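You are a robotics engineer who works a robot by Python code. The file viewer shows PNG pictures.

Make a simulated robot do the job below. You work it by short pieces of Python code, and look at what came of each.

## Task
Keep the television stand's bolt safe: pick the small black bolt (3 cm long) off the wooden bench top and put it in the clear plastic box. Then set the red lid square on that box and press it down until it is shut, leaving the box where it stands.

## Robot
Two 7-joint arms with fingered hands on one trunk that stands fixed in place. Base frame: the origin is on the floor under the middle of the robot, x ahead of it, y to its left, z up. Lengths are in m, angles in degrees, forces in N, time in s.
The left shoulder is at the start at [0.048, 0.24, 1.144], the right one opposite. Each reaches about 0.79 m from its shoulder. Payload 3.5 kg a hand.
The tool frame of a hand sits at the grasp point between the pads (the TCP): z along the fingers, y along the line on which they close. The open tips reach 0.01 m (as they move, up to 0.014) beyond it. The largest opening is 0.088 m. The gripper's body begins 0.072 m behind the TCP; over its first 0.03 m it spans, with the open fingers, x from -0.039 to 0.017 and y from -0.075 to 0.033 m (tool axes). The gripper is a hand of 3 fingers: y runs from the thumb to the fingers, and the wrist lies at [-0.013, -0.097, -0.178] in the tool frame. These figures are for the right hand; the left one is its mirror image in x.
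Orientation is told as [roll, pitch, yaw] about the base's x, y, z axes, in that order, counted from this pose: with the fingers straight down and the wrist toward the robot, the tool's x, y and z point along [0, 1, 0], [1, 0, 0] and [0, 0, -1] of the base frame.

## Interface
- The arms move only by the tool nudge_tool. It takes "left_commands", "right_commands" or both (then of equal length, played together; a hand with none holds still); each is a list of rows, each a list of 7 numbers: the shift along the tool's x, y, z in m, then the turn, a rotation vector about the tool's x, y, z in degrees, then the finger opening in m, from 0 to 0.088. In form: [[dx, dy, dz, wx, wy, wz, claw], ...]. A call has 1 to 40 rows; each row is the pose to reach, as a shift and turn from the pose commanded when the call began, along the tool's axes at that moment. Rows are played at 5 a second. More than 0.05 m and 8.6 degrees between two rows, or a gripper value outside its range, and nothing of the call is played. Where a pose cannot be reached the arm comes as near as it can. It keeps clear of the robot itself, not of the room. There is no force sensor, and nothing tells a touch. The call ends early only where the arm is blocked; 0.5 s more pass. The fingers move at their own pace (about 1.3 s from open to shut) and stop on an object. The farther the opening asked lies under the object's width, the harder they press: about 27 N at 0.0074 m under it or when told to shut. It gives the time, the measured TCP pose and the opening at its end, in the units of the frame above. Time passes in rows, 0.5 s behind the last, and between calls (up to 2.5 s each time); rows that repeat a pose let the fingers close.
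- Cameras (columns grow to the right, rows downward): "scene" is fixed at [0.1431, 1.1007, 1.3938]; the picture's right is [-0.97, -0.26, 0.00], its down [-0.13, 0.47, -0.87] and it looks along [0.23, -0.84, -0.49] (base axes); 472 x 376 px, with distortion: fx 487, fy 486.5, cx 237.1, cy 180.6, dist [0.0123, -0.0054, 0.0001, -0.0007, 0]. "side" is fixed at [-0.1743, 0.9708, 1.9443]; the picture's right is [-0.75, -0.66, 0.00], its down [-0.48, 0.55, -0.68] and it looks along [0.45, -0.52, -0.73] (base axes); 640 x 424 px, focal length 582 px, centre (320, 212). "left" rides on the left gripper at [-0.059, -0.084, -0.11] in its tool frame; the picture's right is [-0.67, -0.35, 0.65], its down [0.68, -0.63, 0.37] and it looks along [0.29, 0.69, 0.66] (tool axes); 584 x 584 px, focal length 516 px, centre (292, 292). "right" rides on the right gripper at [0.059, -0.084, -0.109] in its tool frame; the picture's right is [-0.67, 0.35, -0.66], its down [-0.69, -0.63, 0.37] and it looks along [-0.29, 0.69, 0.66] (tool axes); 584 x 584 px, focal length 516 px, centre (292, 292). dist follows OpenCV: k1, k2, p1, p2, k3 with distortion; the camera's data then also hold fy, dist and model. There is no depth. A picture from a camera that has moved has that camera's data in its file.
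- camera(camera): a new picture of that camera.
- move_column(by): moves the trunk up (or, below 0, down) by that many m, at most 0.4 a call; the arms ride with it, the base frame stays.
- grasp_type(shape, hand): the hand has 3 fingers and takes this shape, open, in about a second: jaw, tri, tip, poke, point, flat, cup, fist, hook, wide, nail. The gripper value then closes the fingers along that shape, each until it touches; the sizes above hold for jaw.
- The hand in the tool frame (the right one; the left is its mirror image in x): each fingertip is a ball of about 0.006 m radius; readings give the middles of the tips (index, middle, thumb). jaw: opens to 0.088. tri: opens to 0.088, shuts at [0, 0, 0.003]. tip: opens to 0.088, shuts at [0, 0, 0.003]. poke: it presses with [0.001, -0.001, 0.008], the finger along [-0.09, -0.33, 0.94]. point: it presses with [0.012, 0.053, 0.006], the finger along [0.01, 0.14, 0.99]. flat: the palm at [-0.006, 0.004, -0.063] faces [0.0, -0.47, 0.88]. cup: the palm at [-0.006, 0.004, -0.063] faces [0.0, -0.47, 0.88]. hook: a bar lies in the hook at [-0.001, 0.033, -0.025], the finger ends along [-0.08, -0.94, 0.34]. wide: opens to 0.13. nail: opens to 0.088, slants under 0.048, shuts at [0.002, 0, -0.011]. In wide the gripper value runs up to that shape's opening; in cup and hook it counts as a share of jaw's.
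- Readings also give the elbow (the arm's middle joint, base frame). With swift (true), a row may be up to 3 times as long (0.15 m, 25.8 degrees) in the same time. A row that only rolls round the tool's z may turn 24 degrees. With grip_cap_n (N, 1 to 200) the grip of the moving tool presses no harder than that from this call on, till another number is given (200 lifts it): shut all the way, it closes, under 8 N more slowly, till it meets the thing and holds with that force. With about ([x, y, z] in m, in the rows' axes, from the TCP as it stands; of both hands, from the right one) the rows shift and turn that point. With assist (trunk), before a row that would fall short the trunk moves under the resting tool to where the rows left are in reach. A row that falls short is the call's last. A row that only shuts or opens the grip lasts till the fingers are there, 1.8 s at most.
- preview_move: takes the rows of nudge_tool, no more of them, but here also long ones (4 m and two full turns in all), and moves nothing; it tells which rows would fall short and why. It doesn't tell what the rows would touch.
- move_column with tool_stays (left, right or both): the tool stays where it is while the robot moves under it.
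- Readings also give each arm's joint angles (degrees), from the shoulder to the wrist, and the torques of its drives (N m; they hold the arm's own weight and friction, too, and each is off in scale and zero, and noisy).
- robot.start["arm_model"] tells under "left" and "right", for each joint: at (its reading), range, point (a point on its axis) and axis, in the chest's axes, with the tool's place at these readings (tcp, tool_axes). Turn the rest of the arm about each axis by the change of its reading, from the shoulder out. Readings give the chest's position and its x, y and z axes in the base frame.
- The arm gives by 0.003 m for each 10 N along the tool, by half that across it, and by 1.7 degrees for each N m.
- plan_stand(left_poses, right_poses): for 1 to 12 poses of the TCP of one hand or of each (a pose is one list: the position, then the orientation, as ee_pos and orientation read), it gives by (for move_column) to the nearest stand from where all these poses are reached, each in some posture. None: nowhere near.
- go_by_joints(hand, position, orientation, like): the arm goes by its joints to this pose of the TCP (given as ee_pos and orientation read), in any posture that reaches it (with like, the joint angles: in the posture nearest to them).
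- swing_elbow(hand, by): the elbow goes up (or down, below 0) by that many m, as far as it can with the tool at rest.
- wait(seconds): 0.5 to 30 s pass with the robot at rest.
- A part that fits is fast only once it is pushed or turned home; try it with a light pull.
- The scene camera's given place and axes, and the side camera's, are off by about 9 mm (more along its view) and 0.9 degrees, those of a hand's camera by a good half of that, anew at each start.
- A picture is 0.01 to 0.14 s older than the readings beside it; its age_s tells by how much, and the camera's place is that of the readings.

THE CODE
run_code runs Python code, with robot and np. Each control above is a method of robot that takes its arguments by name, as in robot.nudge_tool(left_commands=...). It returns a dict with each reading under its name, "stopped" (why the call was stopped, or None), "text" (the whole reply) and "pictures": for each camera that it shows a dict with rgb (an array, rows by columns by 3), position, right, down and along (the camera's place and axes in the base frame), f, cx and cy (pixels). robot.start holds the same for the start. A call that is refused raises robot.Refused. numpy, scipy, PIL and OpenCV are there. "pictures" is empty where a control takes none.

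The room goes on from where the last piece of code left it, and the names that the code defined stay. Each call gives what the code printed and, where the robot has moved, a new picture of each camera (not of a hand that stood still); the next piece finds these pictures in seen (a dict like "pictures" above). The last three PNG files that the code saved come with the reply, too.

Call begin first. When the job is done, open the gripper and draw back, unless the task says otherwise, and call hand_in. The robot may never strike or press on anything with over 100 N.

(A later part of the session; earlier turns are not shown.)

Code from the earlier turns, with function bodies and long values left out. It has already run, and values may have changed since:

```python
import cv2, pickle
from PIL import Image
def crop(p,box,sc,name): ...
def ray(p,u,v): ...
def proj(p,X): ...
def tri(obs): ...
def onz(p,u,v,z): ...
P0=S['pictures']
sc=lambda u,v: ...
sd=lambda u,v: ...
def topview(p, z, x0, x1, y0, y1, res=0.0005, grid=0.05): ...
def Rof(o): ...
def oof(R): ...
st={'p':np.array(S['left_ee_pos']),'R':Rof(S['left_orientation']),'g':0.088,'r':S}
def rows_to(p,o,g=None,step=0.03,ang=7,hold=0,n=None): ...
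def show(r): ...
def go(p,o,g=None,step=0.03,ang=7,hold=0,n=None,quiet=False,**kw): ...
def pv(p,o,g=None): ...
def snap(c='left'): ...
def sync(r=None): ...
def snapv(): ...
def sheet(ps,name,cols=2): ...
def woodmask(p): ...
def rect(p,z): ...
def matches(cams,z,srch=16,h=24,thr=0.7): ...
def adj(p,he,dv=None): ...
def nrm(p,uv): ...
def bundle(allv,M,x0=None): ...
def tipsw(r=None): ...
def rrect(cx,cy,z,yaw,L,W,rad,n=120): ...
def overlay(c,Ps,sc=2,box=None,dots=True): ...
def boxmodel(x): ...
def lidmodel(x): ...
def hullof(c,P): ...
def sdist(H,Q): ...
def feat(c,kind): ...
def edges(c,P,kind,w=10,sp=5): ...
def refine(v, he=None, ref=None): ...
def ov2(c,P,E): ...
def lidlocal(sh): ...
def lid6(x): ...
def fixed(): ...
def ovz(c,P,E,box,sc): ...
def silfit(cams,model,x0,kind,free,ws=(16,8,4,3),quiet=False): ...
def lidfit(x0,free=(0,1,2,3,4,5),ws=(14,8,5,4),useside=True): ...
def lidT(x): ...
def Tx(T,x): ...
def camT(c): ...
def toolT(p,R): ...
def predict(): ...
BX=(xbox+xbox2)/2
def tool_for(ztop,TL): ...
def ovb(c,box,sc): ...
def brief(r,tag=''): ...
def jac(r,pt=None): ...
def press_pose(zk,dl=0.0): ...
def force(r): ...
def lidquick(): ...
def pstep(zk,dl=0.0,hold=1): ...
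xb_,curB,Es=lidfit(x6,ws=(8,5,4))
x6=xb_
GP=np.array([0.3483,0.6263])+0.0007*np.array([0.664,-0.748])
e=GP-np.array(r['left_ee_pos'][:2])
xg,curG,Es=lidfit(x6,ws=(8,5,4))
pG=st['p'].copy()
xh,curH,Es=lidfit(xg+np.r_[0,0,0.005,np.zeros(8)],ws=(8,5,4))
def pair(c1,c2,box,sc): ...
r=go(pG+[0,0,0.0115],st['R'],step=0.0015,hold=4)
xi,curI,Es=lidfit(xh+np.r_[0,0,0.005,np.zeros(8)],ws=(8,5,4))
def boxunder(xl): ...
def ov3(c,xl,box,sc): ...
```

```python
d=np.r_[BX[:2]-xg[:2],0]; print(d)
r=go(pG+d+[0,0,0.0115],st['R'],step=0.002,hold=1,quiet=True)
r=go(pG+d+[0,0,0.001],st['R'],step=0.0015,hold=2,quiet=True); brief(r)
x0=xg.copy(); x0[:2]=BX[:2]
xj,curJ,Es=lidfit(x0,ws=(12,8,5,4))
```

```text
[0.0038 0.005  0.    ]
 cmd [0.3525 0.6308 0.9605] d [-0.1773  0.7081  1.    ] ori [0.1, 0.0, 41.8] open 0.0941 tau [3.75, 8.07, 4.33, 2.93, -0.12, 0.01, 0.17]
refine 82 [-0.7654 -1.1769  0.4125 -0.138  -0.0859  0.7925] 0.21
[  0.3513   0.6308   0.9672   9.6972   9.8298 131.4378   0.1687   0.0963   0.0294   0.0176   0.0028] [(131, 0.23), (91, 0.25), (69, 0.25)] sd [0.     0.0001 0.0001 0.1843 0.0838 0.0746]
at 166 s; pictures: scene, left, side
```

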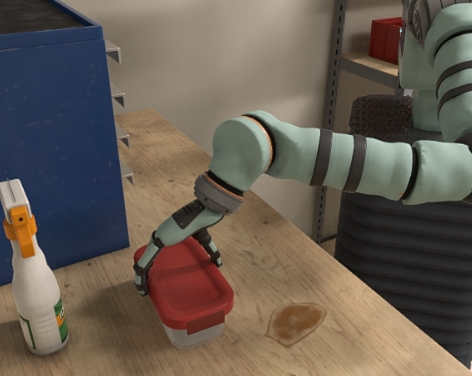

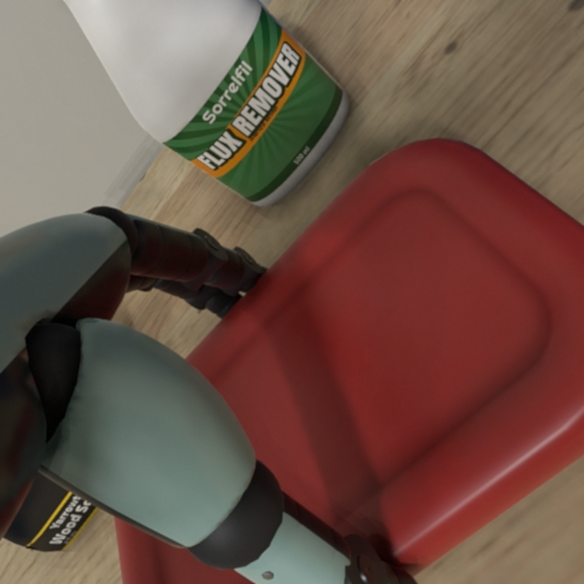

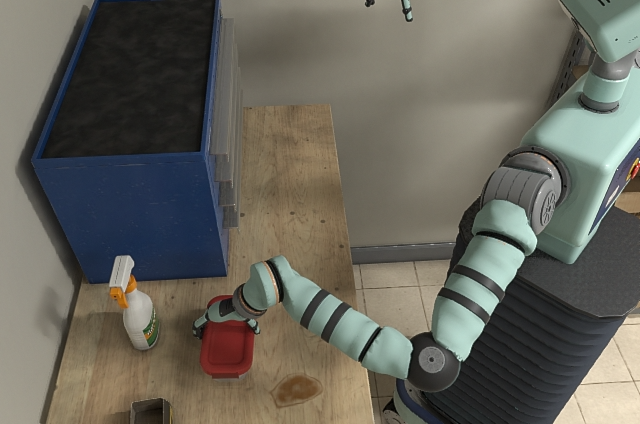

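```python
r=go(st['p'],st['R'],g=0.12,n=1,hold=4,quiet=True); brief(r)
r=go(st['p']+[0,0,0.06],st['R'],step=0.01,quiet=True)
r=go([0.28,0.545,1.02],[0,0,41.5],step=0.015,quiet=True)
pv([0.26,0.535,0.96],[0,0,35])
r=go([0.26,0.535,0.96],[0,0,35],step=0.015,hold=2)
xk,curK,Es=lidfit(xj,ws=(8,5,4))
crop(curK[0],(150,20,500,370),3,'a.png')
```

```text
cmd [0.3525 0.6308 0.9605] d [-0.1773  1.8081  0.6   ] ori [0.1, 0.1, 41.8] open 0.1204 tau [3.97, 8.61, 5.31, 2.84, -0.26, 0.05, 0.16]
every row is in reach
left fingertips at the last pose, as now bent (base frame): [[0.317, 0.569, 0.968], [0.309, 0.581, 0.967], [0.206, 0.498, 0.969]]
t 173.5 stop None pos [0.2592, 0.5343, 0.96] ori [0.2, 0.2, 35.3] open 0.1205 wide
  tips [[-0.0049, 0.0657, -0.008], [0.0088, 0.0661, -0.0075], [-0.0001, -0.0658, -0.0087]] elbow [-0.1151, 0.4767, 1.1052]
  q [-35.5, 51.4, 32.7, 127.1, 63.8, -83.3, 64.2] tau [-0.53, 6.27, 4.32, 3.06, -0.28, -0.01, 0.19]
refine 594 [-0.3387  0.6219 -0.0721 -0.3278 -1.1116  0.2819] 0.2
[  0.3515   0.6314   0.9669  10.3597   9.7192 131.9673   0.1687   0.0963   0.0294   0.0176   0.0028] [(101, 0.24), (126, 0.25), (106, 0.25)] sd [0.0001 0.0001 0.0001 0.081  0.0814 0.1192]
at 173 s; pictures: scene, left, side, a.png
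```

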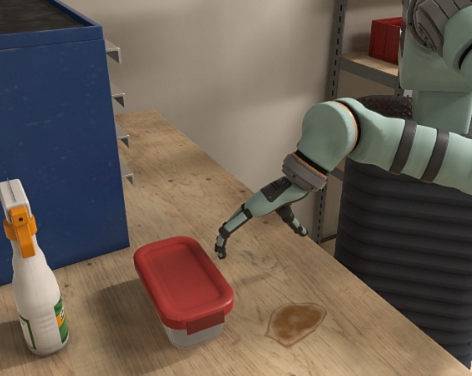

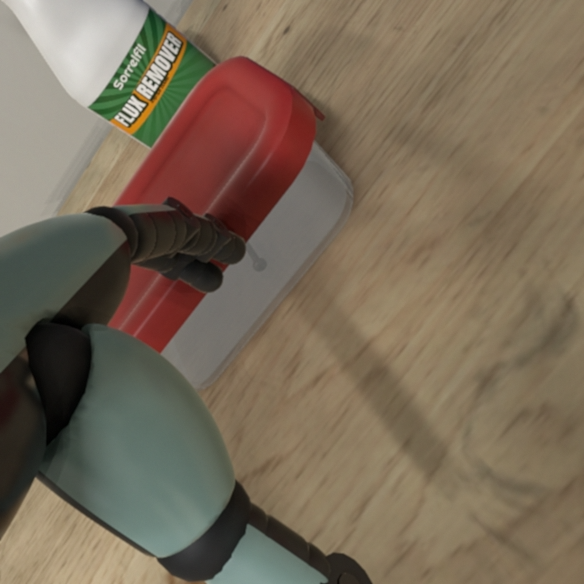

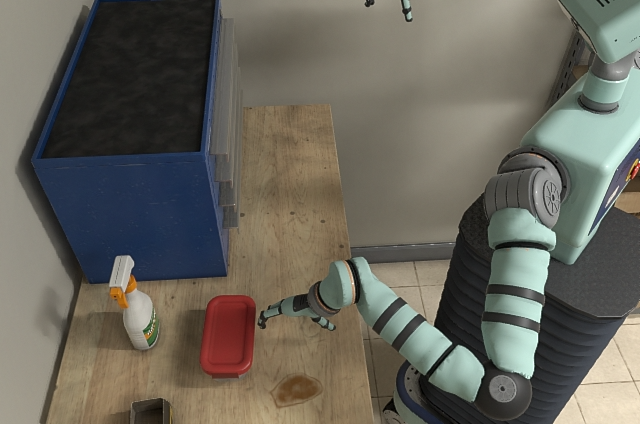

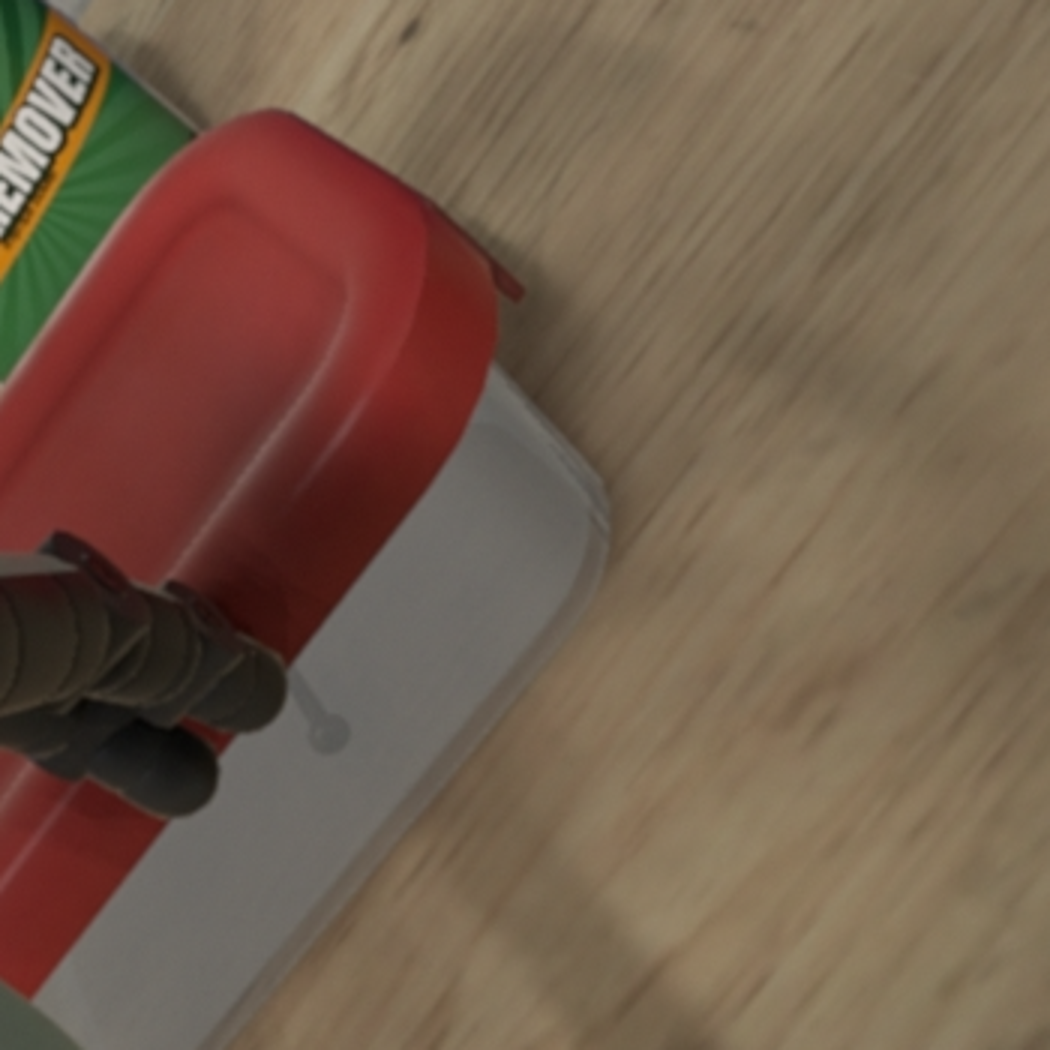

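```python
r=go([0.26,0.53,1.04],[0,0,30],step=0.015,quiet=True)
pv([0.30,0.47,1.18],[0,0,5])
r=go([0.30,0.47,1.18],[0,0,5],step=0.02,ang=4,hold=2)
r=robot.wait(seconds=2); st['r']=r
fx=fixed(); silfit(fx,lid6,xk,'lid',[0,1,2,3,4,5],ws=(9,9))
Image.fromarray(np.vstack([P0['side']['rgb'],fx[1]['rgb']])).save('a.png')
```

```text
every row is in reach
left fingertips at the last pose, as now bent (base frame): [[0.366, 0.47, 1.187], [0.365, 0.484, 1.186], [0.235, 0.464, 1.188]]
t 177.4 stop None pos [0.3007, 0.4706, 1.1795] ori [0.2, 0.1, 5.1] open 0.1205 wide
  tips [[-0.0049, 0.0657, -0.008], [0.0088, 0.0661, -0.0075], [-0.0001, -0.0658, -0.0087]] elbow [-0.052, 0.5355, 1.2346]
  q [-36.9, 78.7, 64.0, 126.1, 115.3, -96.2, 52.5] tau [1.72, 6.3, 4.64, -0.15, -0.28, 0.1, 0.2]
[  0.3514   0.6311   0.9667  10.4398   9.4237 131.4114   0.1687   0.0963   0.0294   0.0176   0.0028] [(128, 0.04), (108, 0.04)] sd [0.0002 0.0003 0.0003 0.3655 0.1486 0.1563]
at 179 s; pictures: scene, left, side, a.png
```

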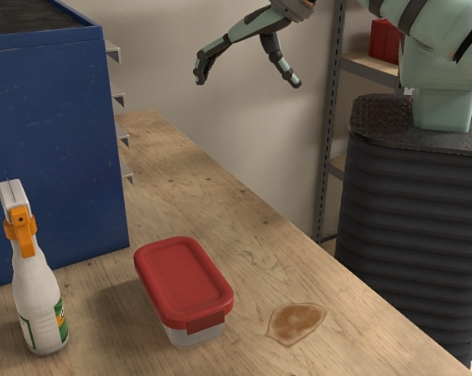

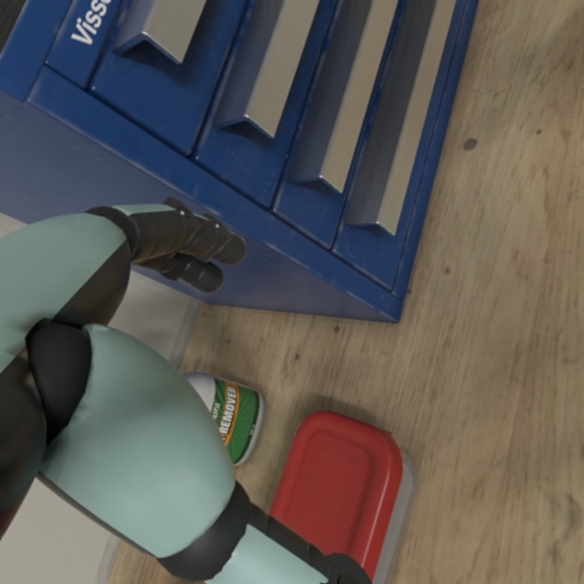

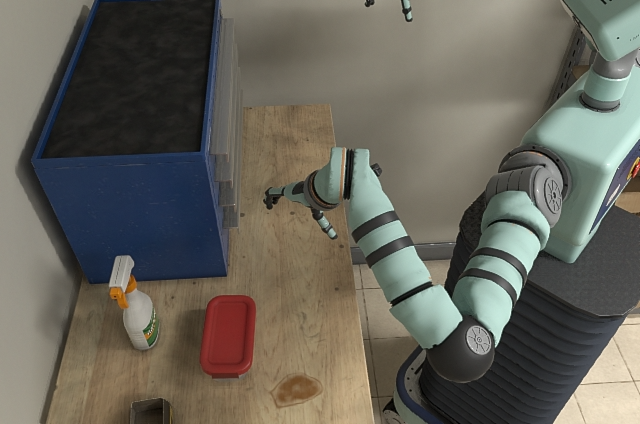

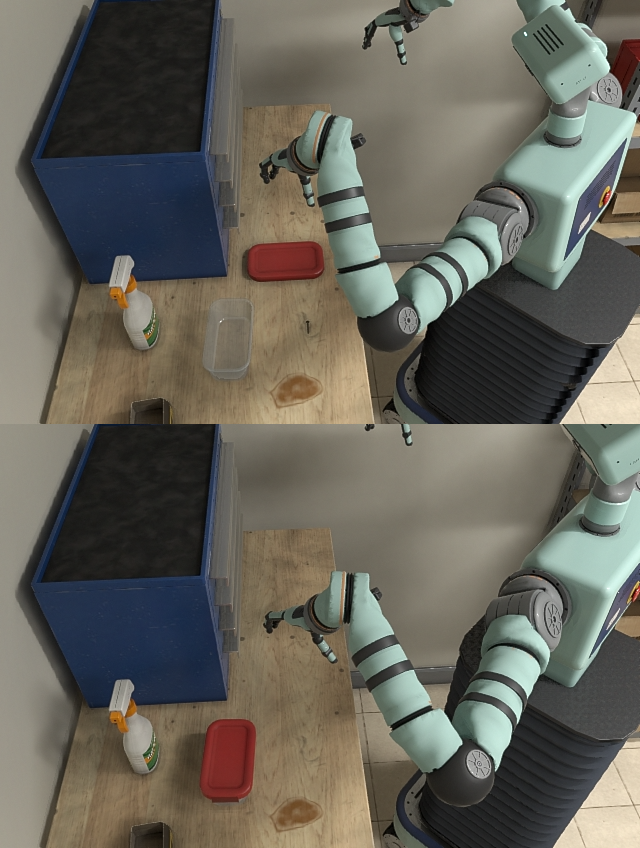

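Request:
hand_in()

```text
Handed in.
```

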